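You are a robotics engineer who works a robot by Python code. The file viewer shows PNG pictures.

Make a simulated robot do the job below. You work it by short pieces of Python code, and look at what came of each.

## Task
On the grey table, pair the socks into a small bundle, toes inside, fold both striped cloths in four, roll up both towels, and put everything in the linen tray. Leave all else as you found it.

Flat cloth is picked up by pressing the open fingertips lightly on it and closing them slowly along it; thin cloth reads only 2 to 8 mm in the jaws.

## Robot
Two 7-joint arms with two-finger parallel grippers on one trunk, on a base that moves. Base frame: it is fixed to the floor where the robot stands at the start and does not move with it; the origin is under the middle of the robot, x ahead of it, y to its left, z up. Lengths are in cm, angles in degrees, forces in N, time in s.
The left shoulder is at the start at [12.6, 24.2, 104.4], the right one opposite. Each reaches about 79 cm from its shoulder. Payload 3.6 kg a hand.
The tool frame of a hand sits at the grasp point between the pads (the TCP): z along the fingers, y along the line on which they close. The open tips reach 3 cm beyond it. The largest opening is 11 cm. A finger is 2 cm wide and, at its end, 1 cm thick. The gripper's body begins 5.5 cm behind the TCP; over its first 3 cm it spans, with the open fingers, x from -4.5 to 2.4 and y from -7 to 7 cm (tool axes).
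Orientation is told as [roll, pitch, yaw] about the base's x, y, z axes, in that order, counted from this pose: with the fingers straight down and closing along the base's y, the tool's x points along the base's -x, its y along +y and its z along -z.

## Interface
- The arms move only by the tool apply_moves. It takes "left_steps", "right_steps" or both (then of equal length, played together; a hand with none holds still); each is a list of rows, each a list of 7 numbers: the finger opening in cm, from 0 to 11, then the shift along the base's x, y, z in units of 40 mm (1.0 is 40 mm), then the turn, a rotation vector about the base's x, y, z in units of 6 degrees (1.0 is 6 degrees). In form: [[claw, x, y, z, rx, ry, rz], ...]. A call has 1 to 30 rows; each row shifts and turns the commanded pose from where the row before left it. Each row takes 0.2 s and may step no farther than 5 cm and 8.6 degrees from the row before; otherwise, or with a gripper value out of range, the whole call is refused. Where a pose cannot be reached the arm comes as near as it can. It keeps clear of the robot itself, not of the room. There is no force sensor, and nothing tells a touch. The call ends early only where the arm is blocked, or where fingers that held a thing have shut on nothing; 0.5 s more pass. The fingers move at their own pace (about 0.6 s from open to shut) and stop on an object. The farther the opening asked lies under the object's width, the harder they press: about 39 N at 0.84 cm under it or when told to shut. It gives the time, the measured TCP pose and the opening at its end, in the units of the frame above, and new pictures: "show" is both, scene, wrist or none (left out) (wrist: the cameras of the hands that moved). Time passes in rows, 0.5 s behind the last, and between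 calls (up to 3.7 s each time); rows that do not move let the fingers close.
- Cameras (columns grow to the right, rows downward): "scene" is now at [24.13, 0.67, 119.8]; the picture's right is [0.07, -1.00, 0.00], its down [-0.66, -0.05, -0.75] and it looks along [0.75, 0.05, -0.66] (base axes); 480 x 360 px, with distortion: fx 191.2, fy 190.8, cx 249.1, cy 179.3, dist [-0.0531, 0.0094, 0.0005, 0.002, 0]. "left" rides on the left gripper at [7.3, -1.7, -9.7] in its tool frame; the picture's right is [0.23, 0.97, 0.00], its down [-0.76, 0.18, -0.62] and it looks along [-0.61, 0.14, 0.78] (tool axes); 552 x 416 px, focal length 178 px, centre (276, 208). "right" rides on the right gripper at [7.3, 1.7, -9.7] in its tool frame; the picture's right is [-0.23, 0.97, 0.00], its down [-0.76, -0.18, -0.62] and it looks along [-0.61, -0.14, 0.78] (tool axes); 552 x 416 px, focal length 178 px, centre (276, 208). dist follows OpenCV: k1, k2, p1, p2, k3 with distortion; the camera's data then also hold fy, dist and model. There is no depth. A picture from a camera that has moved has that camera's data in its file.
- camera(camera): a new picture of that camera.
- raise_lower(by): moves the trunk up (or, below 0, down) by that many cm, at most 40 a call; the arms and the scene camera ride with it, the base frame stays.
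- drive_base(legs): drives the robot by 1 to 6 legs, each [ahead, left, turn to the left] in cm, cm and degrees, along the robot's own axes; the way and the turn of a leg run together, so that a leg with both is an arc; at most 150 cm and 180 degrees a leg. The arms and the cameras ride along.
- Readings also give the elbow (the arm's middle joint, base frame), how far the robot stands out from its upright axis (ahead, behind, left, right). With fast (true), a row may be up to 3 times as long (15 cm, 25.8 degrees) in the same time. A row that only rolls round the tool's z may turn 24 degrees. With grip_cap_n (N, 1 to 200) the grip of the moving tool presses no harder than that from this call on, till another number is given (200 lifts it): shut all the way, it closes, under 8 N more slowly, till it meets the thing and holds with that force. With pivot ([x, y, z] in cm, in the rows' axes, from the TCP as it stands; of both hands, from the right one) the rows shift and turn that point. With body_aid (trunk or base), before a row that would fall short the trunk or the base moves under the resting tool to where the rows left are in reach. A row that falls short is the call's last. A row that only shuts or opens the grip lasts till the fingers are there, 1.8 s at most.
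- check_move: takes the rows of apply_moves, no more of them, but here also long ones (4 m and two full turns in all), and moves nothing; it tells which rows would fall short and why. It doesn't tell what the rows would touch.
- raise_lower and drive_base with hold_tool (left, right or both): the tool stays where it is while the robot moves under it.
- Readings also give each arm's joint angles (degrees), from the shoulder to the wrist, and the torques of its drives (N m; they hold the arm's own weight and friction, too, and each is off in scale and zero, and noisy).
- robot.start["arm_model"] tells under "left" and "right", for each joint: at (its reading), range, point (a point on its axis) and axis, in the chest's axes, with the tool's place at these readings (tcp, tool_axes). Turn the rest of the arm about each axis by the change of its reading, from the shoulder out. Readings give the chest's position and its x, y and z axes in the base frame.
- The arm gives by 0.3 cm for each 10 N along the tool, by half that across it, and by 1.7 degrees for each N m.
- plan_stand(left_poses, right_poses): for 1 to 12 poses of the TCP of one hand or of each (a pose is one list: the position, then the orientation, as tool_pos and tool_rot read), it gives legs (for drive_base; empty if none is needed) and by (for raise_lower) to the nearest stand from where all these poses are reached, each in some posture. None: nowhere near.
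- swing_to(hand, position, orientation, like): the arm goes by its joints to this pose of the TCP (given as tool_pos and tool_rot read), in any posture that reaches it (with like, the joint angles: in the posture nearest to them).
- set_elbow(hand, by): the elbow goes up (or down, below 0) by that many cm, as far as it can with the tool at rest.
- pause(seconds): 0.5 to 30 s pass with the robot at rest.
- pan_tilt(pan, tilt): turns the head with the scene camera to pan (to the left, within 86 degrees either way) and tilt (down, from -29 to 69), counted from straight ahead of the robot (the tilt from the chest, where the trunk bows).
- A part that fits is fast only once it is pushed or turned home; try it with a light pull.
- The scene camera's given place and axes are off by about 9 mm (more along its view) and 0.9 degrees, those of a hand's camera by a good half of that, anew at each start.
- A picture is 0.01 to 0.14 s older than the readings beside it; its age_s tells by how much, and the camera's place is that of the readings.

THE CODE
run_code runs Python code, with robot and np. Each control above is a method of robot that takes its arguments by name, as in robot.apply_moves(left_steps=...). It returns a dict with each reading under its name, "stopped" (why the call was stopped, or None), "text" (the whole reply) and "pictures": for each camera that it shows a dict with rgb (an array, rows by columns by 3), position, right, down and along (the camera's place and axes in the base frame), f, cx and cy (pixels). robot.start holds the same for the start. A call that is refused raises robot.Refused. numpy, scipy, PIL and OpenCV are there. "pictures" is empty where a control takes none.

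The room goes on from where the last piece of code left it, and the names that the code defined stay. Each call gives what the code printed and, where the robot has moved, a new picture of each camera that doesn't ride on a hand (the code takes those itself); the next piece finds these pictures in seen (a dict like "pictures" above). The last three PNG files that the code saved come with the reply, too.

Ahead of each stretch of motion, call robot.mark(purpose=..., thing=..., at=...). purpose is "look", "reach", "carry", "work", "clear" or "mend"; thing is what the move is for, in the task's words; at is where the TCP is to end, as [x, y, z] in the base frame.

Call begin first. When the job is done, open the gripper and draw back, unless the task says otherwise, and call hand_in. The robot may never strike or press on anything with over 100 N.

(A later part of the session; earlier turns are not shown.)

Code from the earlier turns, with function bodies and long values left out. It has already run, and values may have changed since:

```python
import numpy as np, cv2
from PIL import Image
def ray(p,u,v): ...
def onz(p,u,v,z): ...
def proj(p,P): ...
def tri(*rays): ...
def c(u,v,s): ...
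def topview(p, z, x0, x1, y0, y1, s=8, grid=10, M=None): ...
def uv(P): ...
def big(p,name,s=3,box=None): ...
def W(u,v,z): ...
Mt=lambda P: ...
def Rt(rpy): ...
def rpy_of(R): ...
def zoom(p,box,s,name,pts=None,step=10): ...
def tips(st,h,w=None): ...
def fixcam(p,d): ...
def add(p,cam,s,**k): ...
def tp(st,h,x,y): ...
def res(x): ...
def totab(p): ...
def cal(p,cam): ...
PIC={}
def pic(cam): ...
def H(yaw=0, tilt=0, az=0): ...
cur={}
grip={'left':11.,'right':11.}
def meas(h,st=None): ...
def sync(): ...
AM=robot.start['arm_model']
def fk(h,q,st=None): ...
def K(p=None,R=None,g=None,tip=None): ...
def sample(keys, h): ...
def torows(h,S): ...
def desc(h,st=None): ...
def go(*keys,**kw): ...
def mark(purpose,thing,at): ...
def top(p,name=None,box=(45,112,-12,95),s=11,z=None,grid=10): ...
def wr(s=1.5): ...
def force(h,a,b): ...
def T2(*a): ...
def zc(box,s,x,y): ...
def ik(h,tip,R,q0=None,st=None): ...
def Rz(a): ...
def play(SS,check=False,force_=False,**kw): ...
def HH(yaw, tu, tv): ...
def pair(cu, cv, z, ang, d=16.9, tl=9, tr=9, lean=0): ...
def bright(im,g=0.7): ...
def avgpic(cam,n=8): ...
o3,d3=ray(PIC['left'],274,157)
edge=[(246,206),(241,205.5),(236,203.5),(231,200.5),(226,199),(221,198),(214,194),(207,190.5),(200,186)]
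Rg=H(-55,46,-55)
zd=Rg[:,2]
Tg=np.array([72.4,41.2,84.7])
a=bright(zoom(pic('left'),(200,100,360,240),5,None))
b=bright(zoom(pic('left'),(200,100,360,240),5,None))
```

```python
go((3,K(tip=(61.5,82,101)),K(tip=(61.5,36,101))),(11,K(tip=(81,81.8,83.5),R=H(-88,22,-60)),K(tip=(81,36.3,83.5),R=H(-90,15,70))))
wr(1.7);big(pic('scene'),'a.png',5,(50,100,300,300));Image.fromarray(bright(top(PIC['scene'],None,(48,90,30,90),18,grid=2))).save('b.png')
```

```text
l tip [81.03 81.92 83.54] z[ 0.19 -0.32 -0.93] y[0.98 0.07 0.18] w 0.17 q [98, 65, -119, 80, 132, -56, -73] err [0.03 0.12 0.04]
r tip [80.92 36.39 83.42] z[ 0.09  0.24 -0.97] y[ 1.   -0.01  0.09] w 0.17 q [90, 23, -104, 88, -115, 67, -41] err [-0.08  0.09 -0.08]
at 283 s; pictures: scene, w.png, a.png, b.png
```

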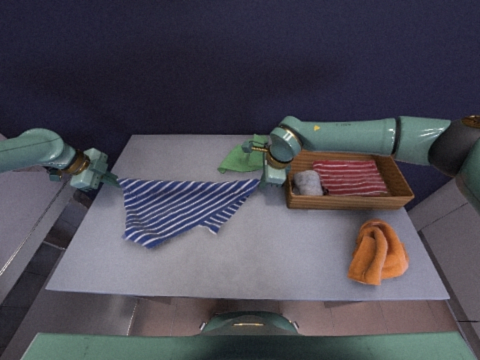

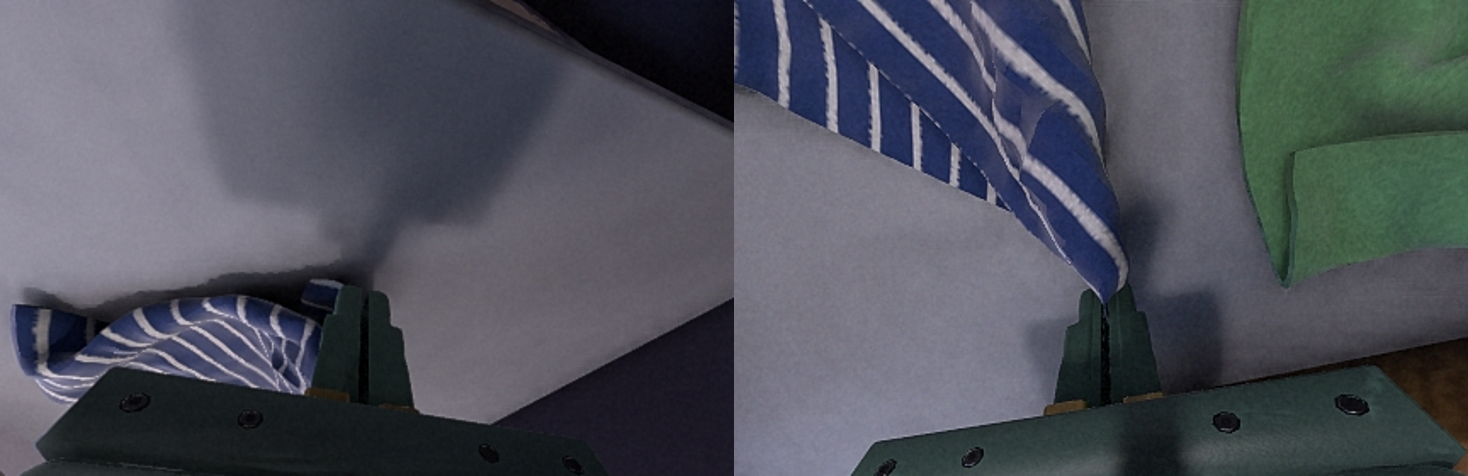

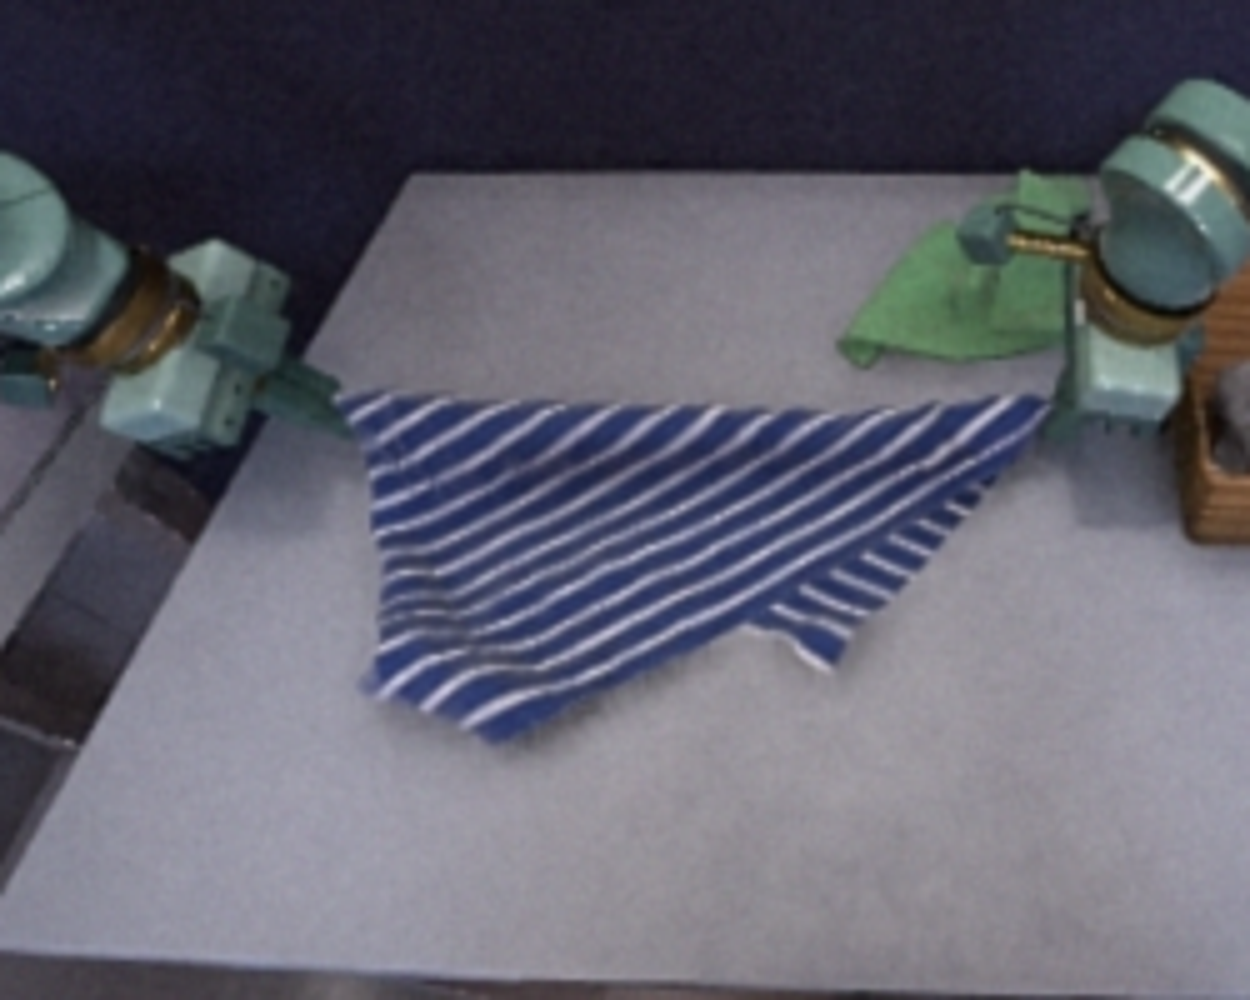

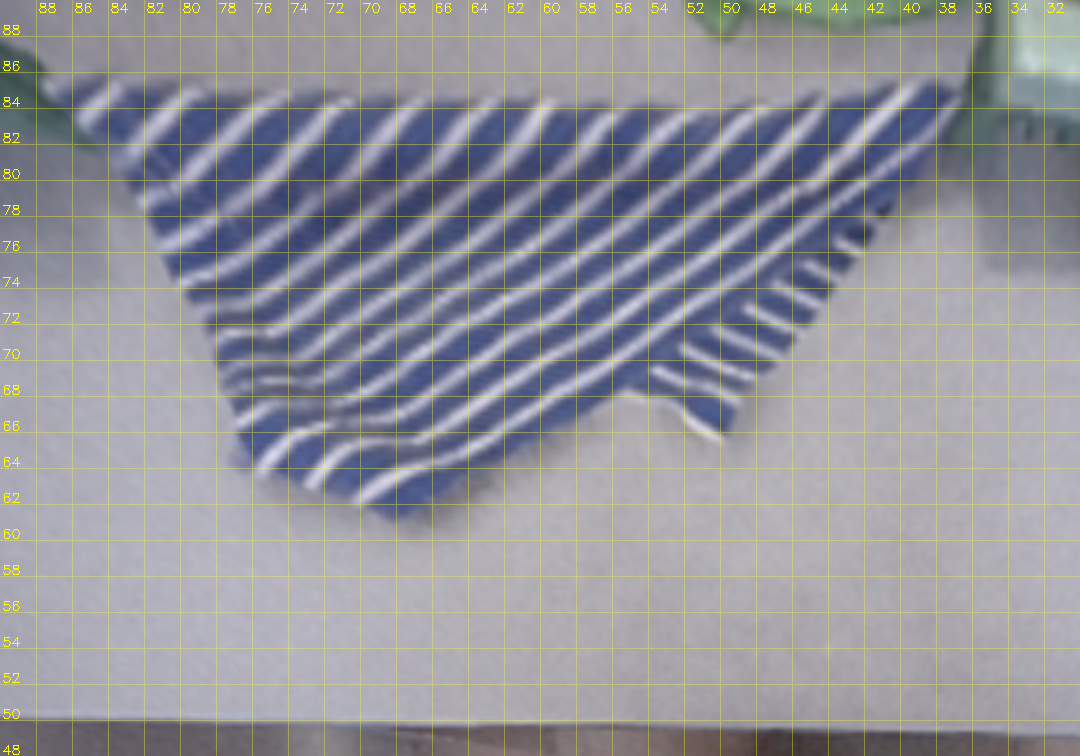

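```python
mark('reach','blue striped cloth',(66.8,50,83.5))
go((2,K(g=2.6),None),(2,K(tip=(80,83,87.5)),None),(9,K(tip=(68,55,88),R=H(-42,8,-20)),None),(3,K(tip=(66.9,50.2,84),R=H(-37,5,35)),None))
wr(1.7);Image.fromarray(bright(top(pic('left'),None,(58,76,40,60),44,grid=1,z=80.25))).save('a.png')
```

```text
l tip [66.97 50.3  84.  ] z[ 0.07  0.05 -1.  ] y[0.59 0.8  0.08] w 2.55 q [104, 22, -122, 119, 97, -76, 84] err [0.07 0.1  0.  ]
at 287 s; pictures: scene, w.png, a.png
```

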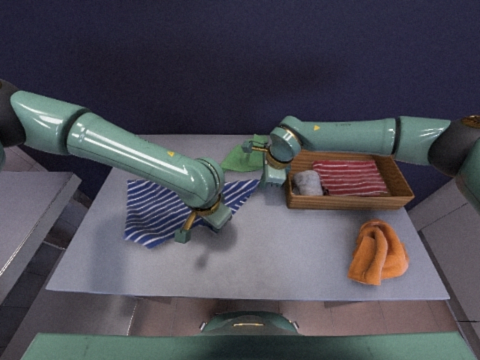

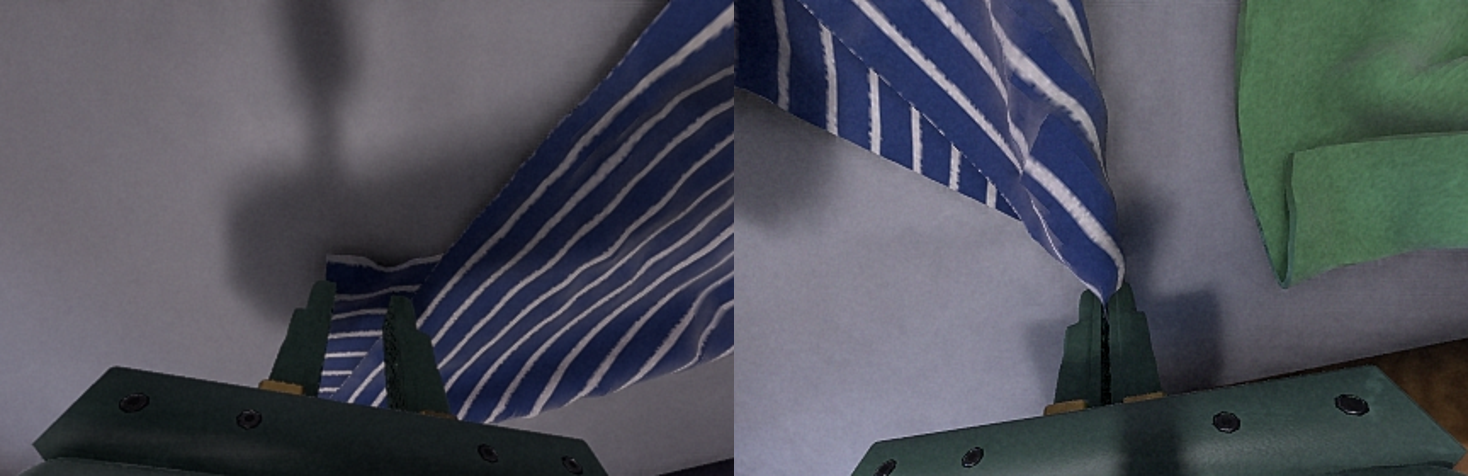

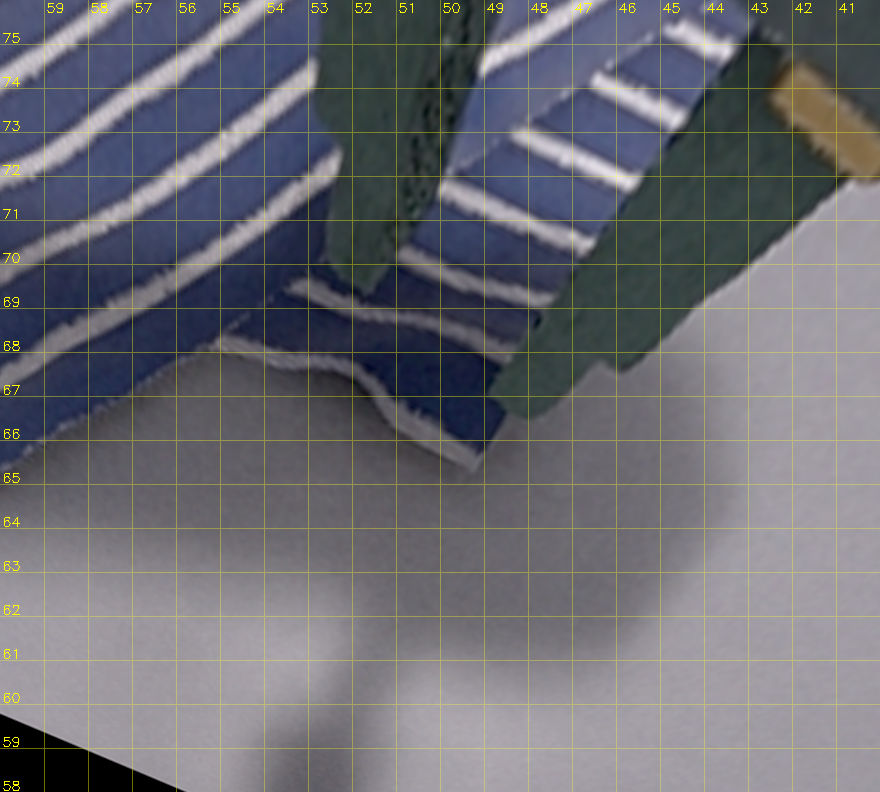

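```python
go((4,K(tip=(66.85,49.45,80.35),R=H(-30,4,60)),None))
a=bright(zoom(pic('left'),(200,100,360,240),3.3,None))
go((5,K(tip=(66.95,49.65,80.3),g=0),None),(1,K(),None))
b=bright(zoom(pic('left'),(200,100,360,240),3.3,None))
mark('work','blue striped cloth',(68,68,126))
go((3,K(tip=(67.5,51.3,84.5)),K(tip=(79.5,37,86))))
c_=bright(zoom(pic('left'),(200,100,360,240),3.3,None))
Image.fromarray(np.hstack([a,b,c_])).save('a.png')
```

```text
l tip [66.9  49.53 80.46] z[ 0.04  0.06 -1.  ] y[0.5  0.86 0.07] w 2.55 q [99, 19, -124, 113, 95, -74, 89] err [0.04 0.07 0.11]
l tip [66.97 49.7  80.53] z[ 0.04  0.06 -1.  ] y[0.5  0.86 0.07] w 0.52 q [100, 20, -124, 113, 95, -74, 89] err [0.   0.05 0.23]
l tip [67.57 51.37 84.59] z[ 0.04  0.06 -1.  ] y[0.5  0.86 0.07] w 0.14 q [106, 24, -122, 118, 101, -76, 86] err [0.06 0.06 0.09]
r tip [79.48 37.04 85.94] z[ 0.09  0.24 -0.97] y[ 1.   -0.01  0.09] w 0.17 q [93, 24, -104, 93, -116, 70, -38] err [-0.02  0.04 -0.06]
at 296 s; pictures: scene, a.png
```

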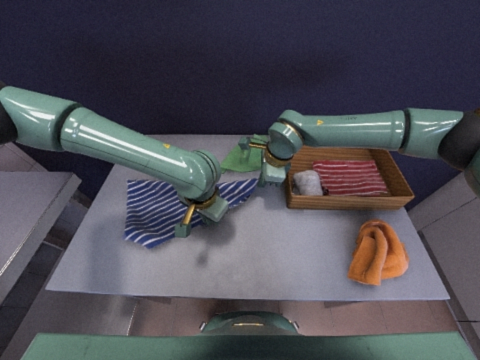

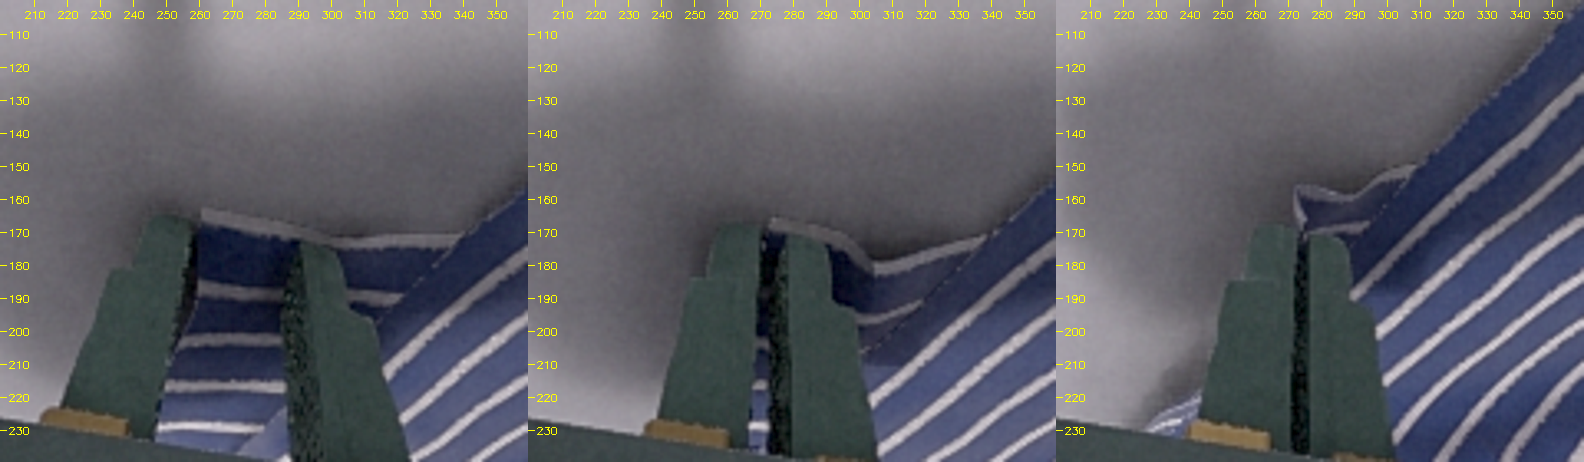

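```python
keys=[(6,K(tip=(68.5,57,97),R=H(-52,14,-20)),K(tip=(75,38.5,98),R=H(-90,20,70))),(10,K(tip=(70,68.5,126),R=H(-88,34,-38)),K(tip=(70,46.5,126),R=H(-90,24,70)))]
go(*keys)
ST=robot.pause(seconds=.6)
wr(1.7);big(pic('scene'),'a.png',4,(0,0,330,300))
```

```text
l tip [ 70.05  68.62 126.07] z[ 0.44 -0.35 -0.83] y[0.9  0.12 0.43] w 0.14 q [150, 72, -96, 115, 152, -106, -5] err [0.06 0.13 0.06]
r tip [ 69.93  46.56 125.98] z[ 0.14  0.38 -0.92] y[ 0.99 -0.03  0.14] w 0.17 q [132, 14, -80, 90, -92, 100, -37] err [-0.07  0.07 -0.01]
at 302 s; pictures: scene, w.png, a.png
```

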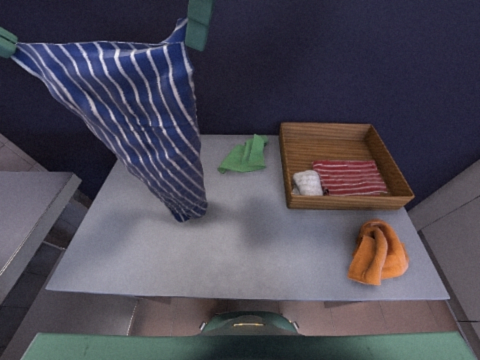

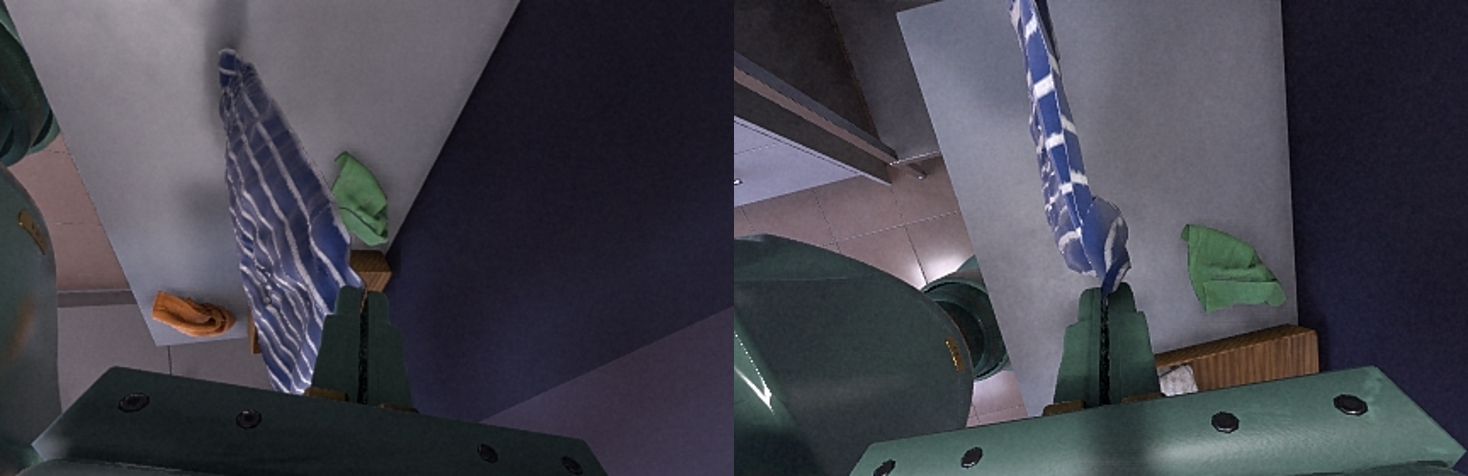

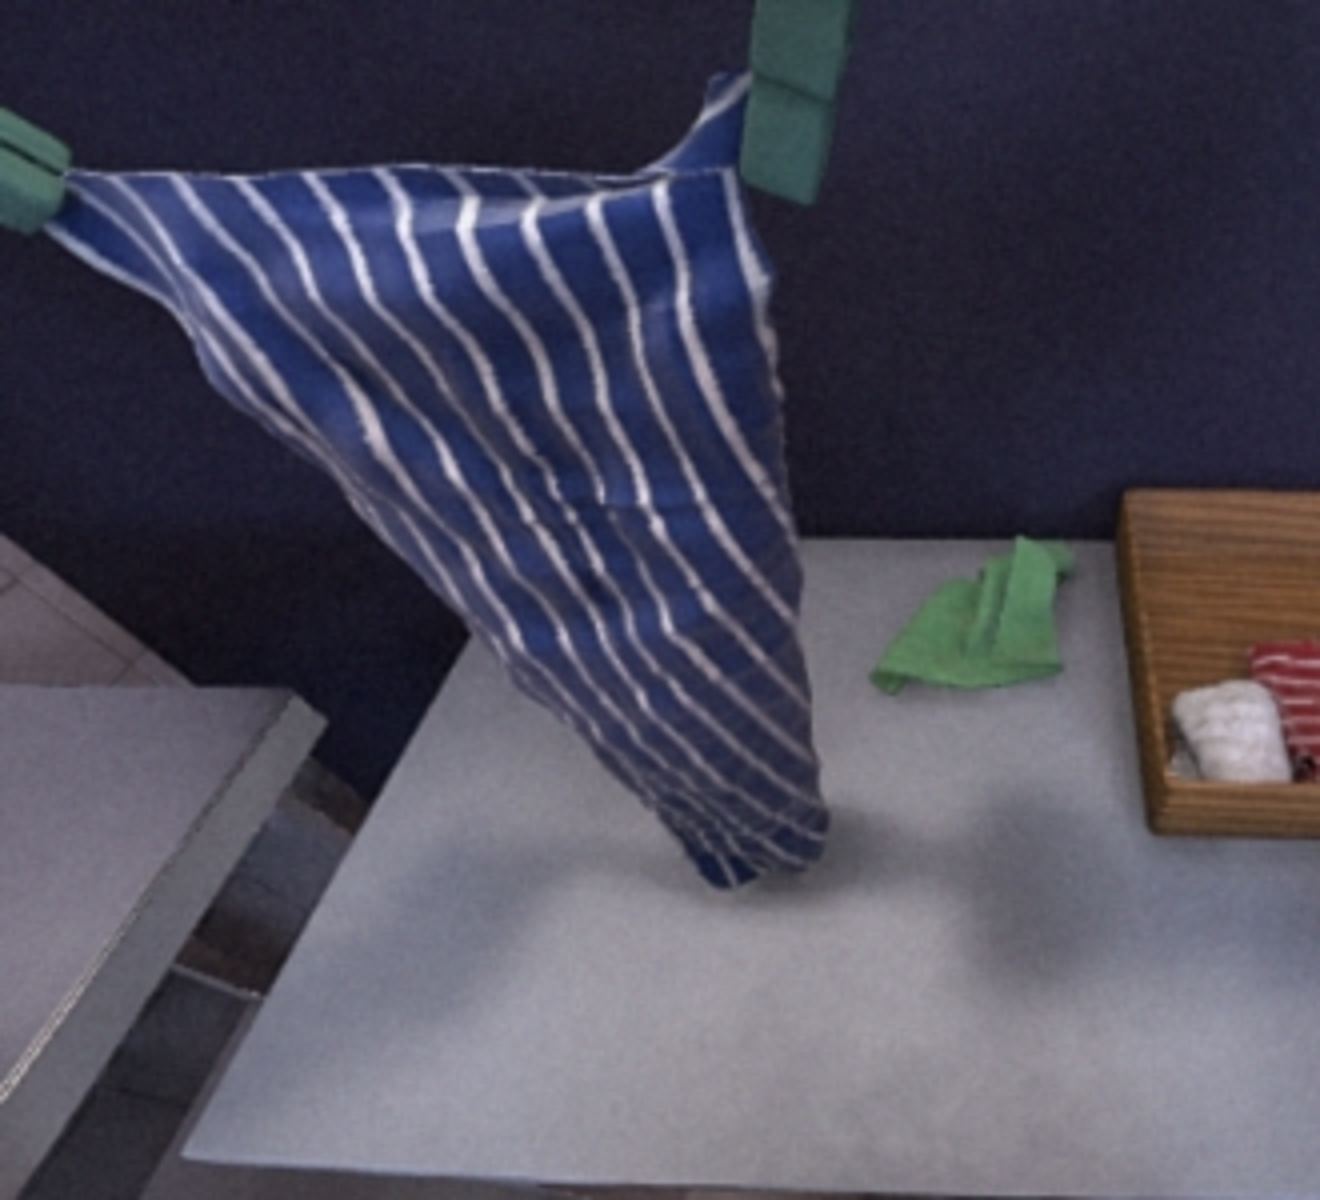

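```python
mark('mend','blue striped cloth',(70,46,129))
keys=[(11,K(),K(R=H(-180,24,70))),(12,K(),K(R=H(-275,24,70)))]
go(*keys)
ST=robot.pause(seconds=.6)
wr(1.7);big(pic('scene'),'a.png',4,(0,0,330,300))
```

```text
l tip [ 70.04  68.31 126.02] z[ 0.44 -0.36 -0.83] y[0.9  0.12 0.42] w 0.14 q [149, 72, -96, 115, 152, -105, -5] err [ 0.05 -0.15  0.01]
r tip [ 69.93  46.94 126.  ] z[ 0.14  0.39 -0.91] y[-0.99  0.1  -0.1 ] w 0.14 q [130, 14, -77, 90, -96, 102, 148] err [-0.06  0.41 -0.01]
at 308 s; pictures: scene, w.png, a.png
```

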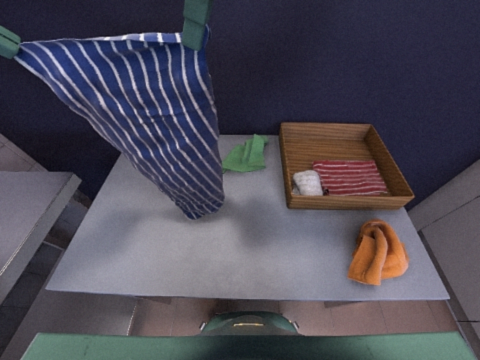

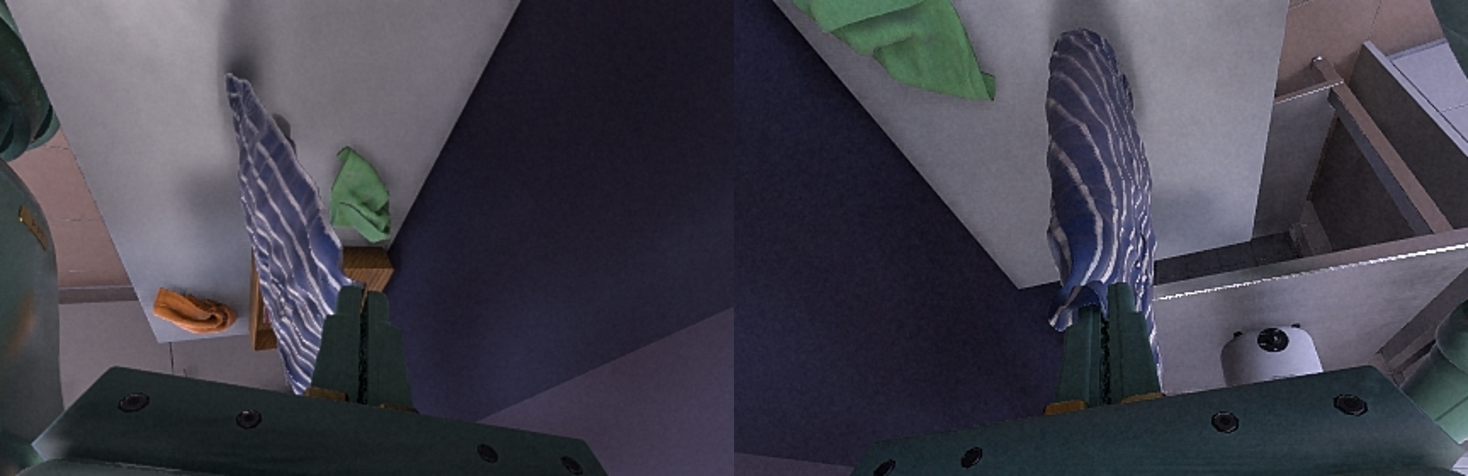

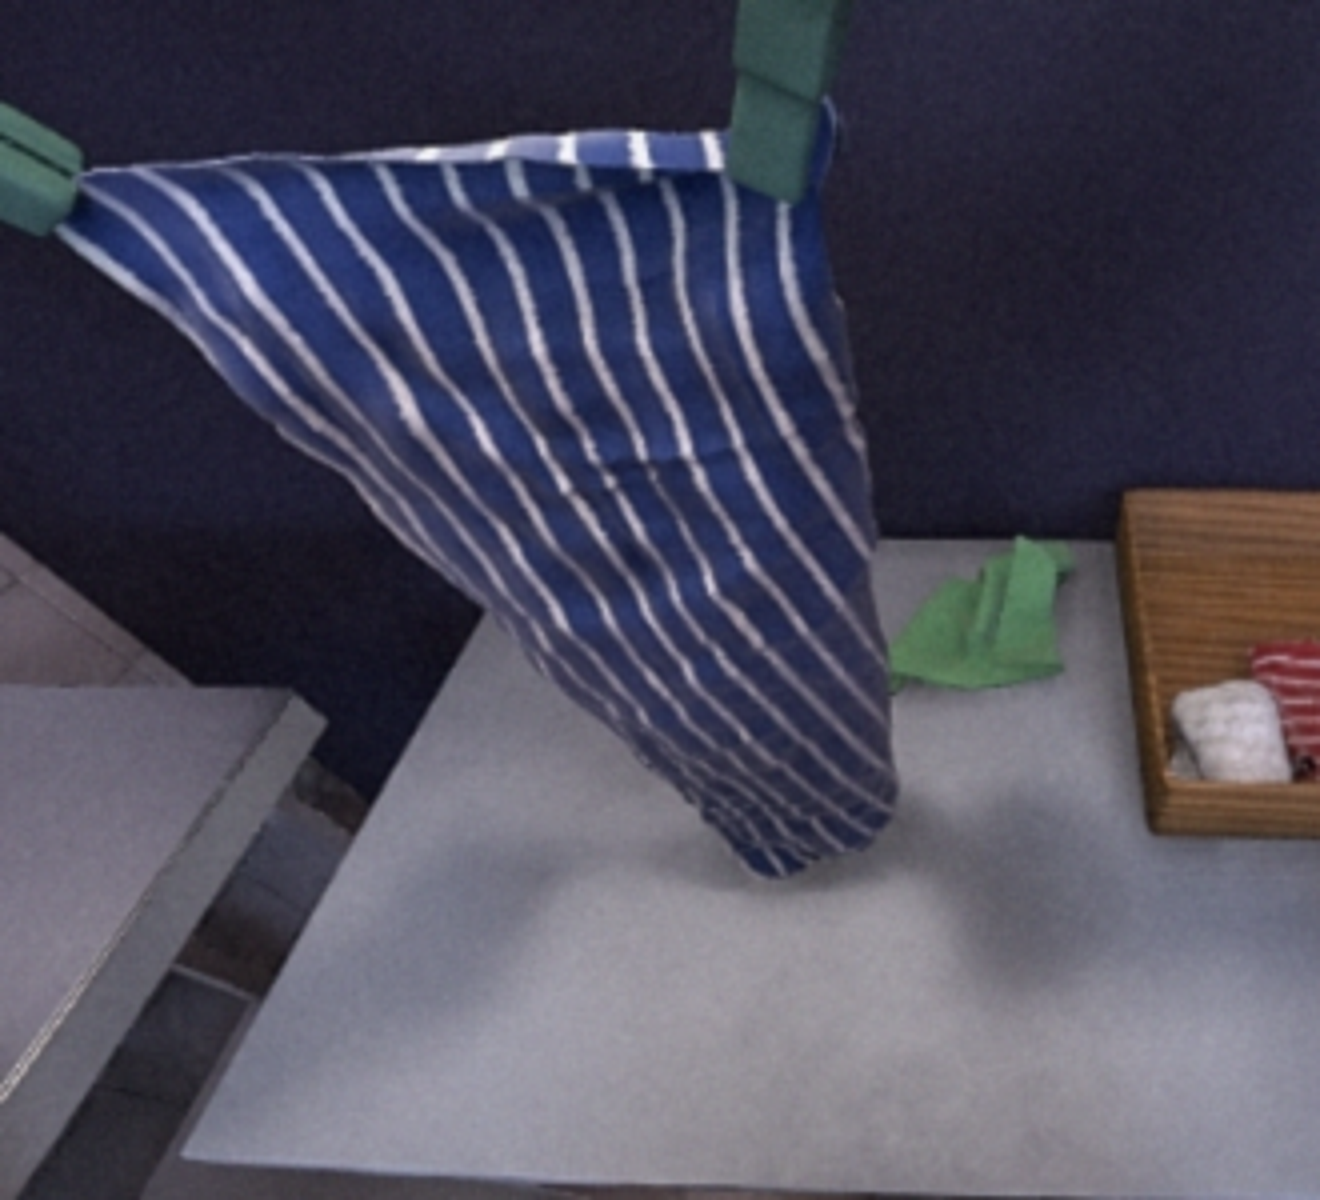

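```python
keys=[(7,K(tip=(74,61,127),R=H(-95,30,-30)),K(tip=(72,46,112),R=H(-222,32,70))),(7,K(tip=(77,56,127),R=H(-110,26,-15)),K(tip=(73.5,51,106.5),R=H(-170,42,70))),(2,K(),K(g=3)),(10,K(tip=(79,54,127),R=H(-185,24,-5)),K(tip=(69,42,106),R=H(-113,55,67)))]
go(*keys)
ST=robot.pause(seconds=1)
wr(1.7);zoom(avgpic('scene',4),(110,20,270,230),6,'a.png');Image.fromarray(bright(zoom(PIC['right'],(170,0,400,230),5,None))).save('b.png')
```

```text
l tip [ 78.99  54.13 127.08] z[ 0.4  -0.04 -0.91] y[-0.09 -1.    0.  ] w 0.14 q [131, 32, -80, 93, 145, -127, -76] err [0.   0.14 0.08]
r tip [ 68.89  42.04 105.91] z[ 0.32  0.76 -0.58] y[ 0.92 -0.39 -0.  ] w 2.96 q [111, 44, -105, 138, -137, 39, 40] err [-0.09  0.03 -0.08]
at 315 s; pictures: scene, w.png, a.png, b.png
```

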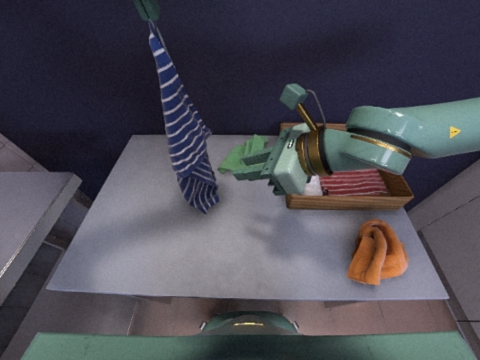

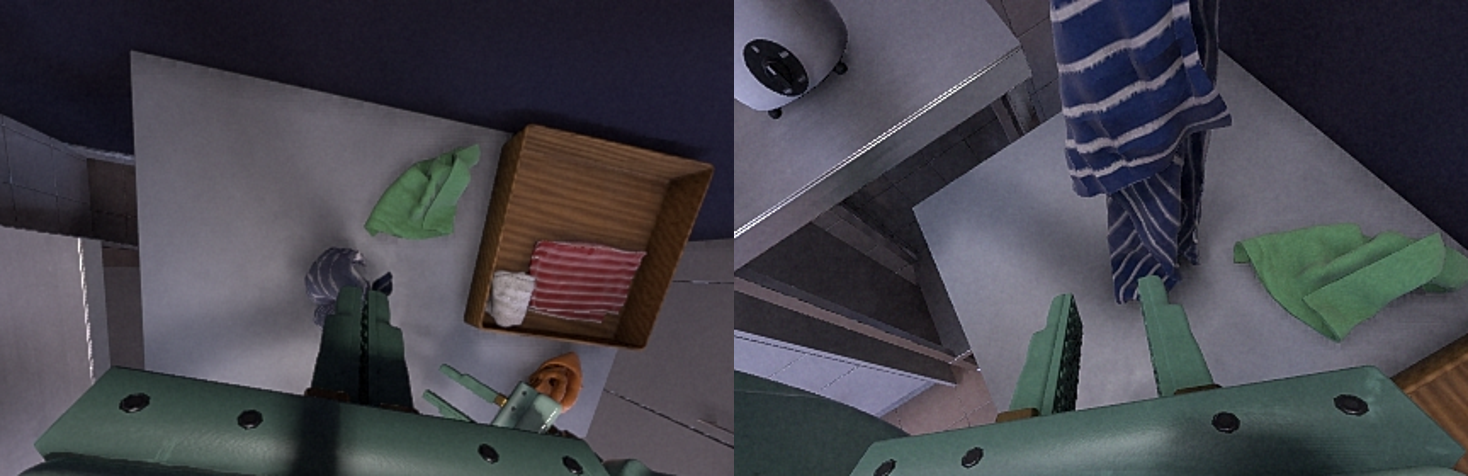

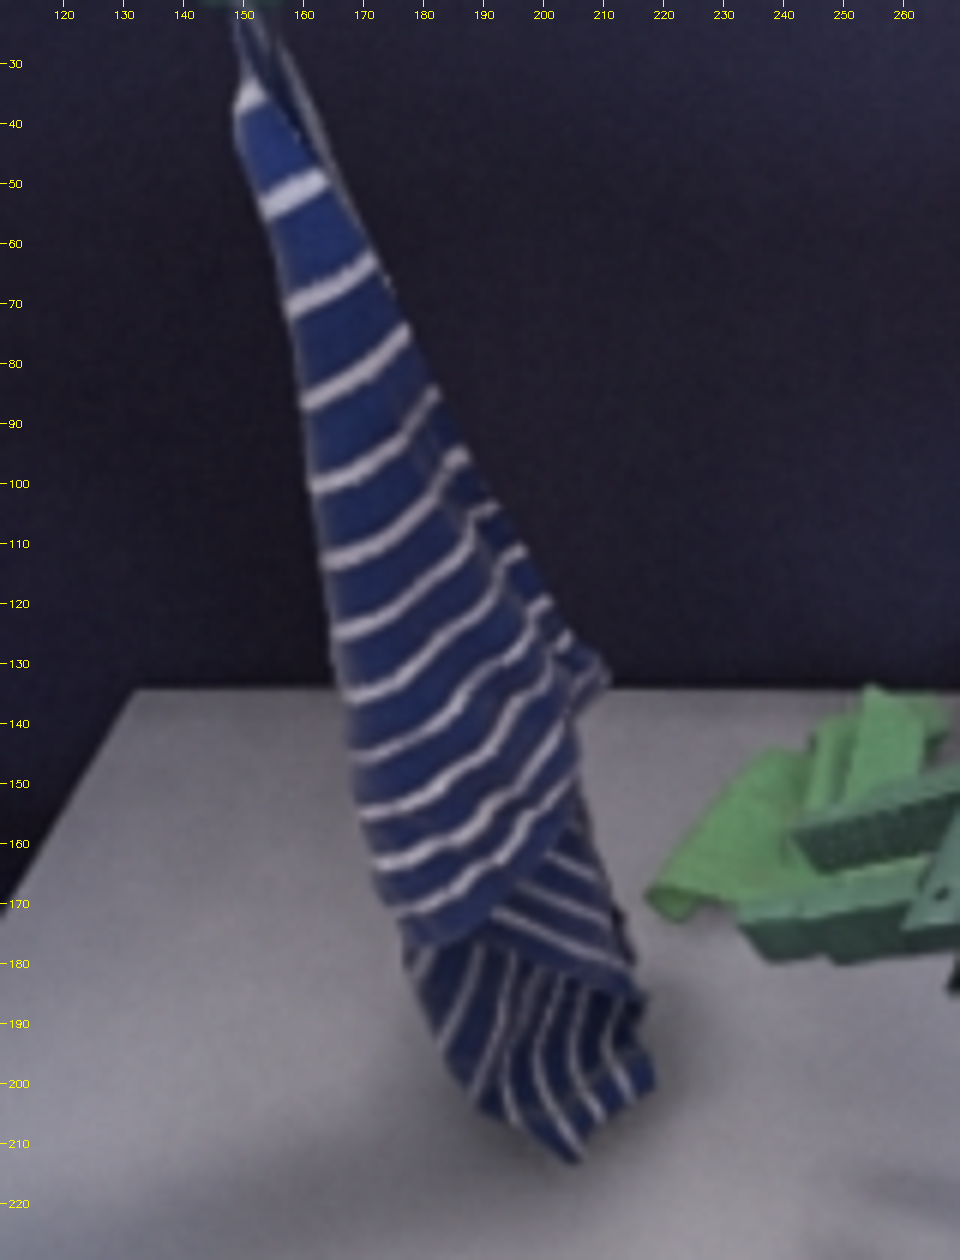

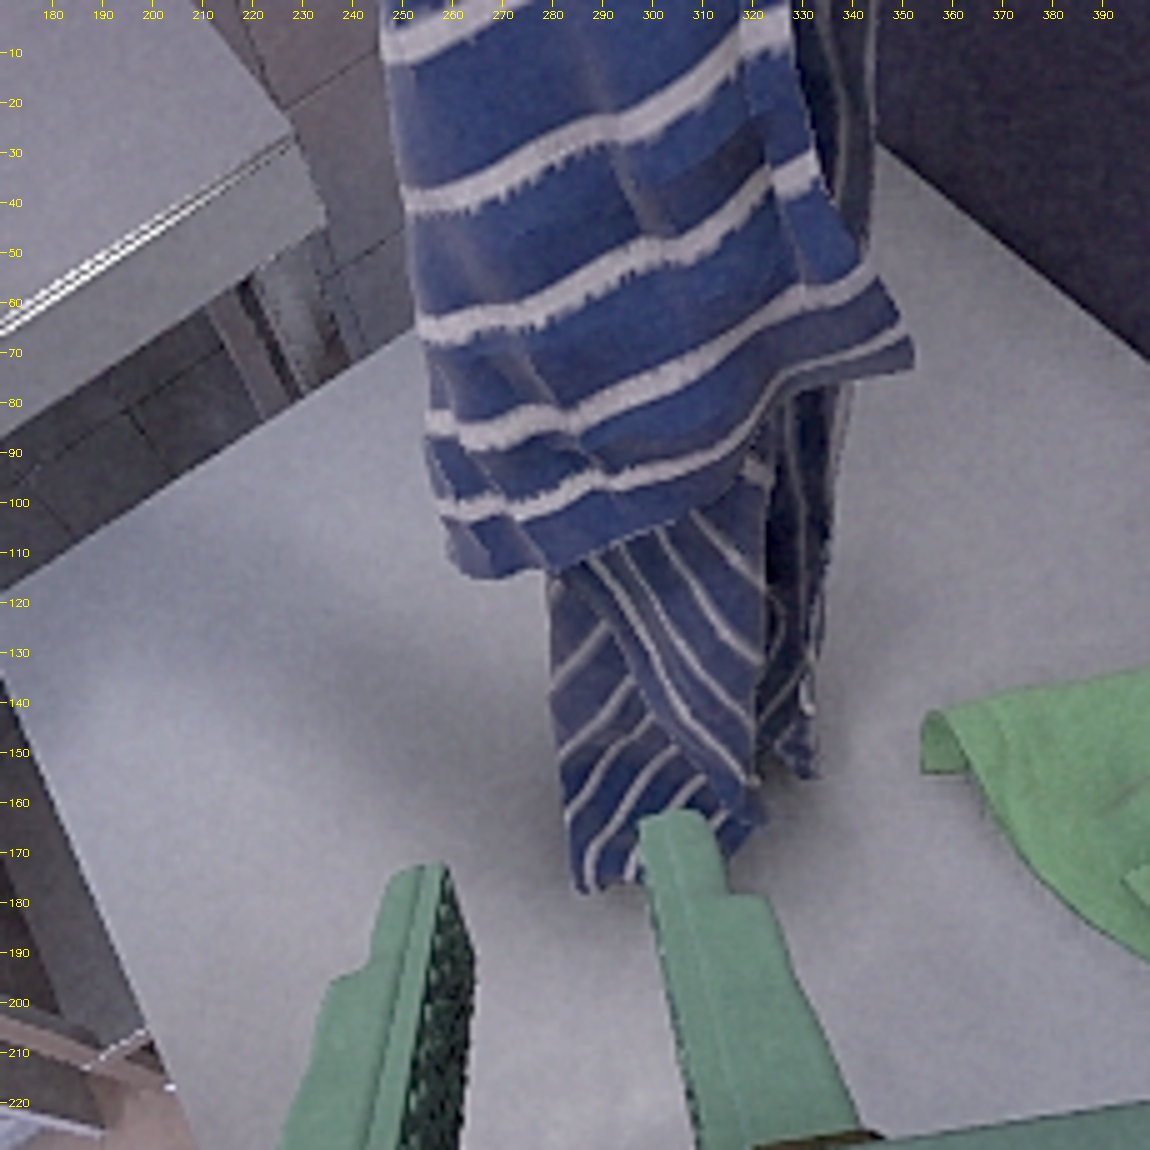

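```python
print(cur, grip)
p=avgpic('scene',3); big(p,'s.png',3)
wr(1.7)
```

```text
{'left': (array([ 77.78443334,  54.1063483 , 129.74063637]), array([[ 9.10069141e-01, -8.71557427e-02,  4.05188887e-01],
       [-7.96207329e-02, -9.96194698e-01, -3.54494342e-02],
       [ 4.06736643e-01,  3.22658567e-16, -9.13545458e-01]])), 'right': (array([ 68.03979539,  39.7378997 , 107.72072931]), array([[ 2.24114168e-01,  9.20504853e-01,  3.20068203e-01],
       [ 5.27979893e-01, -3.90731128e-01,  7.54033432e-01],
       [ 8.19152044e-01, -2.77555756e-16, -5.73576436e-01]]))} {'left': 0.0, 'right': 3.0}
at 315 s; pictures: s.png, w.png
```

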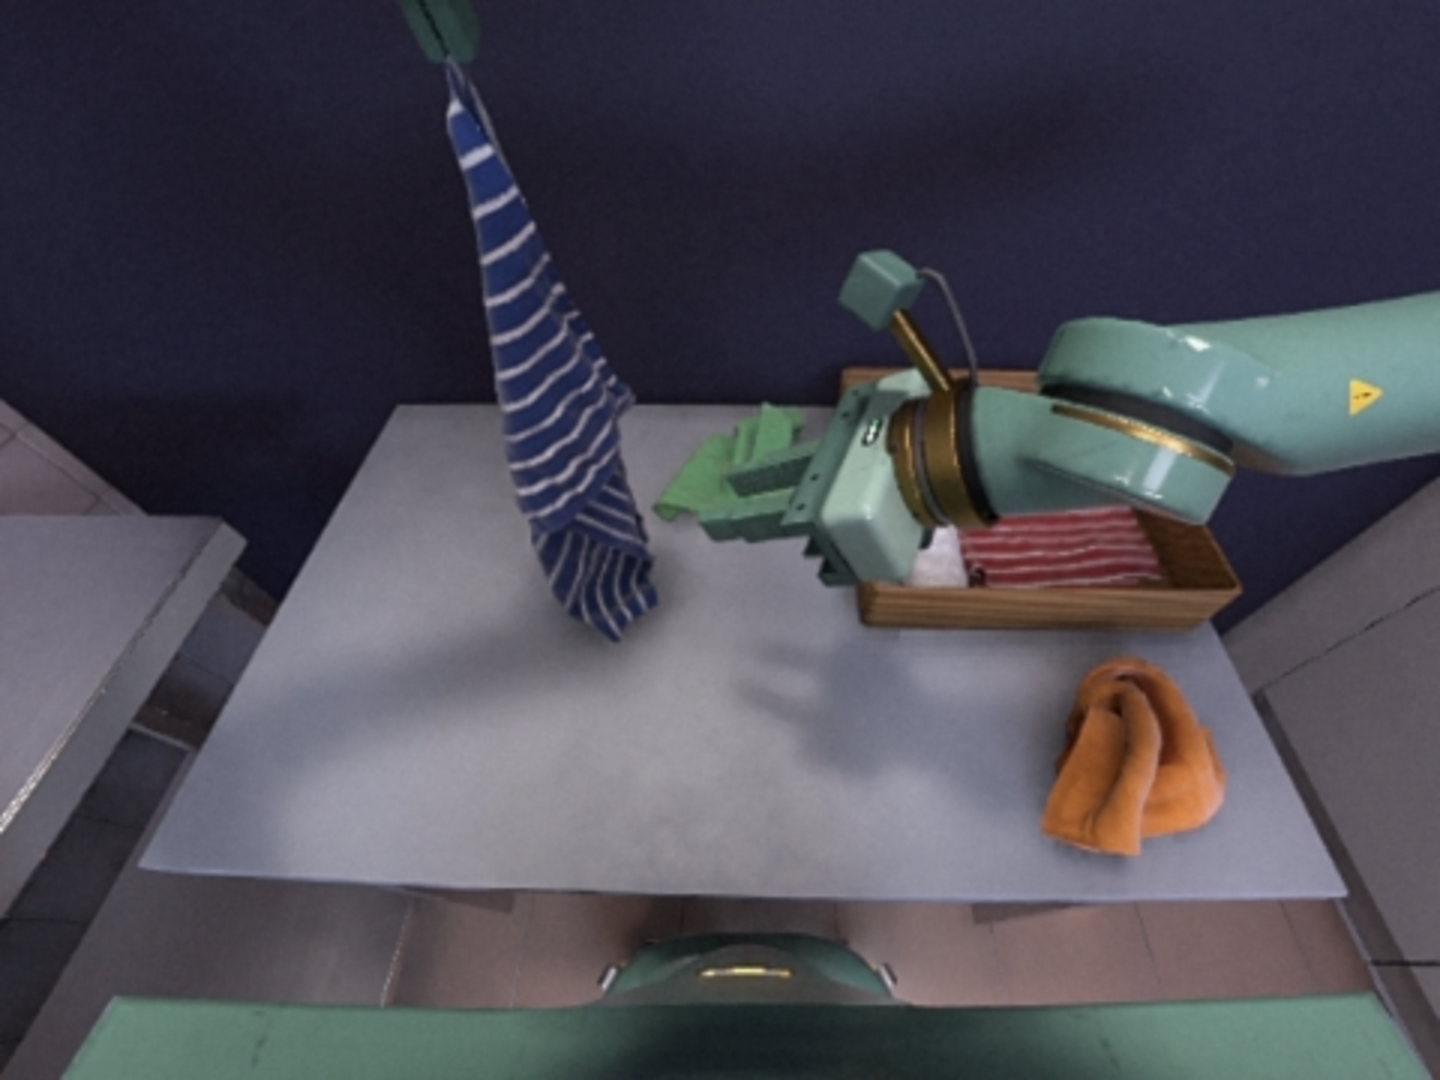

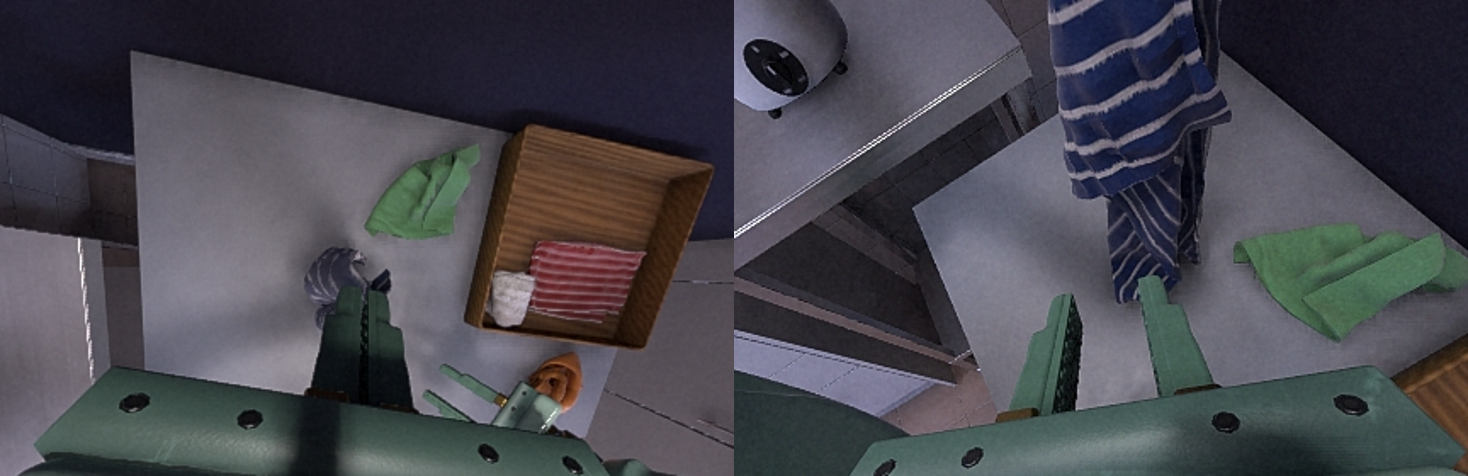

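```python
ps=avgpic('scene',8); pr=avgpic('right',6)
a=zoom(ps,(130,0,250,220),5,None); b=zoom(pr,(220,0,380,200),5.5,None)
Image.fromarray(np.hstack([bright(a),bright(b)])).save('a.png')
print(T2(('scene',211,133),('right',352,73)))
print(ST['left_joint angles'],ST['right_joint angles'],AM['left']['range'],AM['right']['range'])
```

```text
(array([ 82. ,  49.6, 103.1]), [0.11, 0.11])
[130.9, 31.5, -80.3, 93.4, 145.0, -127.1, -75.9] [111.3, 43.5, -104.6, 137.4, -137.1, 39.1, 39.9] [[-66.0, 170.0], [-23.0, 147.0], [-147.0, 147.0], [2.0, 144.0], [-164.0, 164.0], [-164.0, 164.0], [-172.0, 172.0]] [[-66.0, 170.0], [-23.0, 147.0], [-147.0, 147.0], [2.0, 144.0], [-164.0, 164.0], [-164.0, 164.0], [-172.0, 172.0]]
at 315 s; pictures: a.png
```

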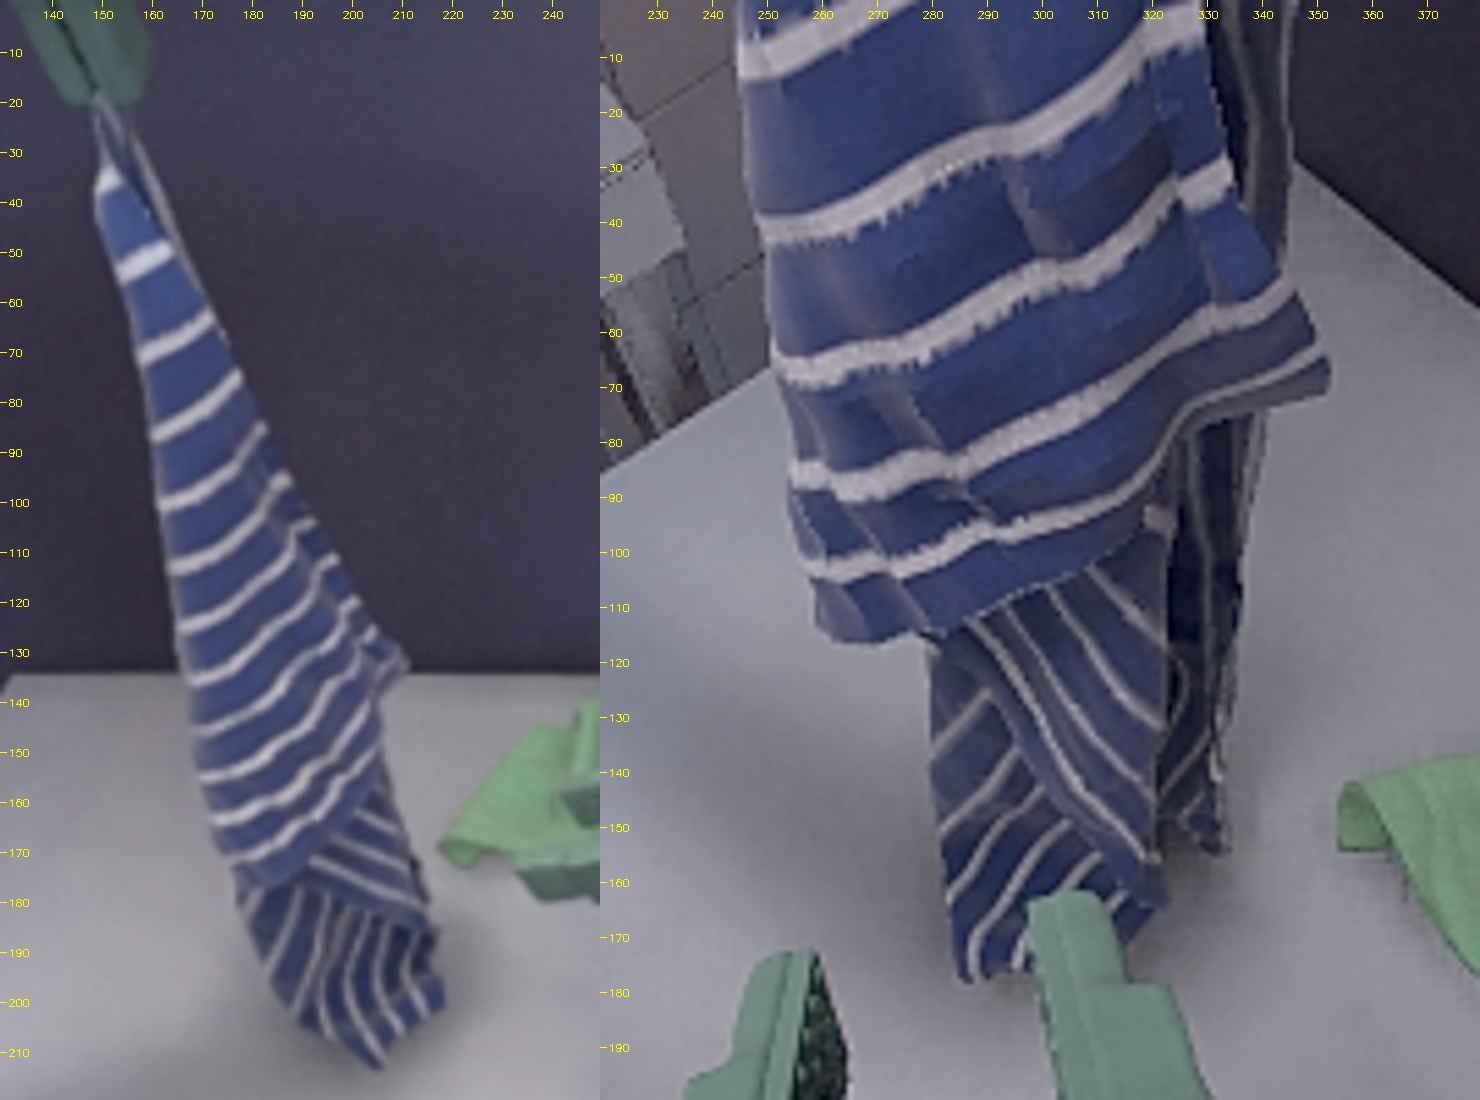

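```python
def epi(src,pts,dst,box,s,name,rng=(3,30)):
    im=bright(zoom(PIC[dst],box,s,None)).copy()
    cols=[(255,0,0),(0,255,0),(255,255,0),(0,255,255),(255,0,255),(255,128,0),(255,255,255)]
    for (x,y),c in zip(pts,cols):
        o,d=ray(PIC[src],x,y);P=[o+d*t for t in np.linspace(*rng,60)]
        q,_=proj(PIC[dst],P);q=((q-np.array(box[:2])+.5)*s).astype(np.int32)
        cv2.polylines(im,[q],False,c,1)
    Image.fromarray(im).save(name)
epi('right',[(352,71),(323,78),(316,93),(289,109),(262,116),(345,51),(333,30)],'scene',(160,90,230,190),10,'a.png',rng=(12,30))
```

```text
at 315 s; pictures: a.png
```

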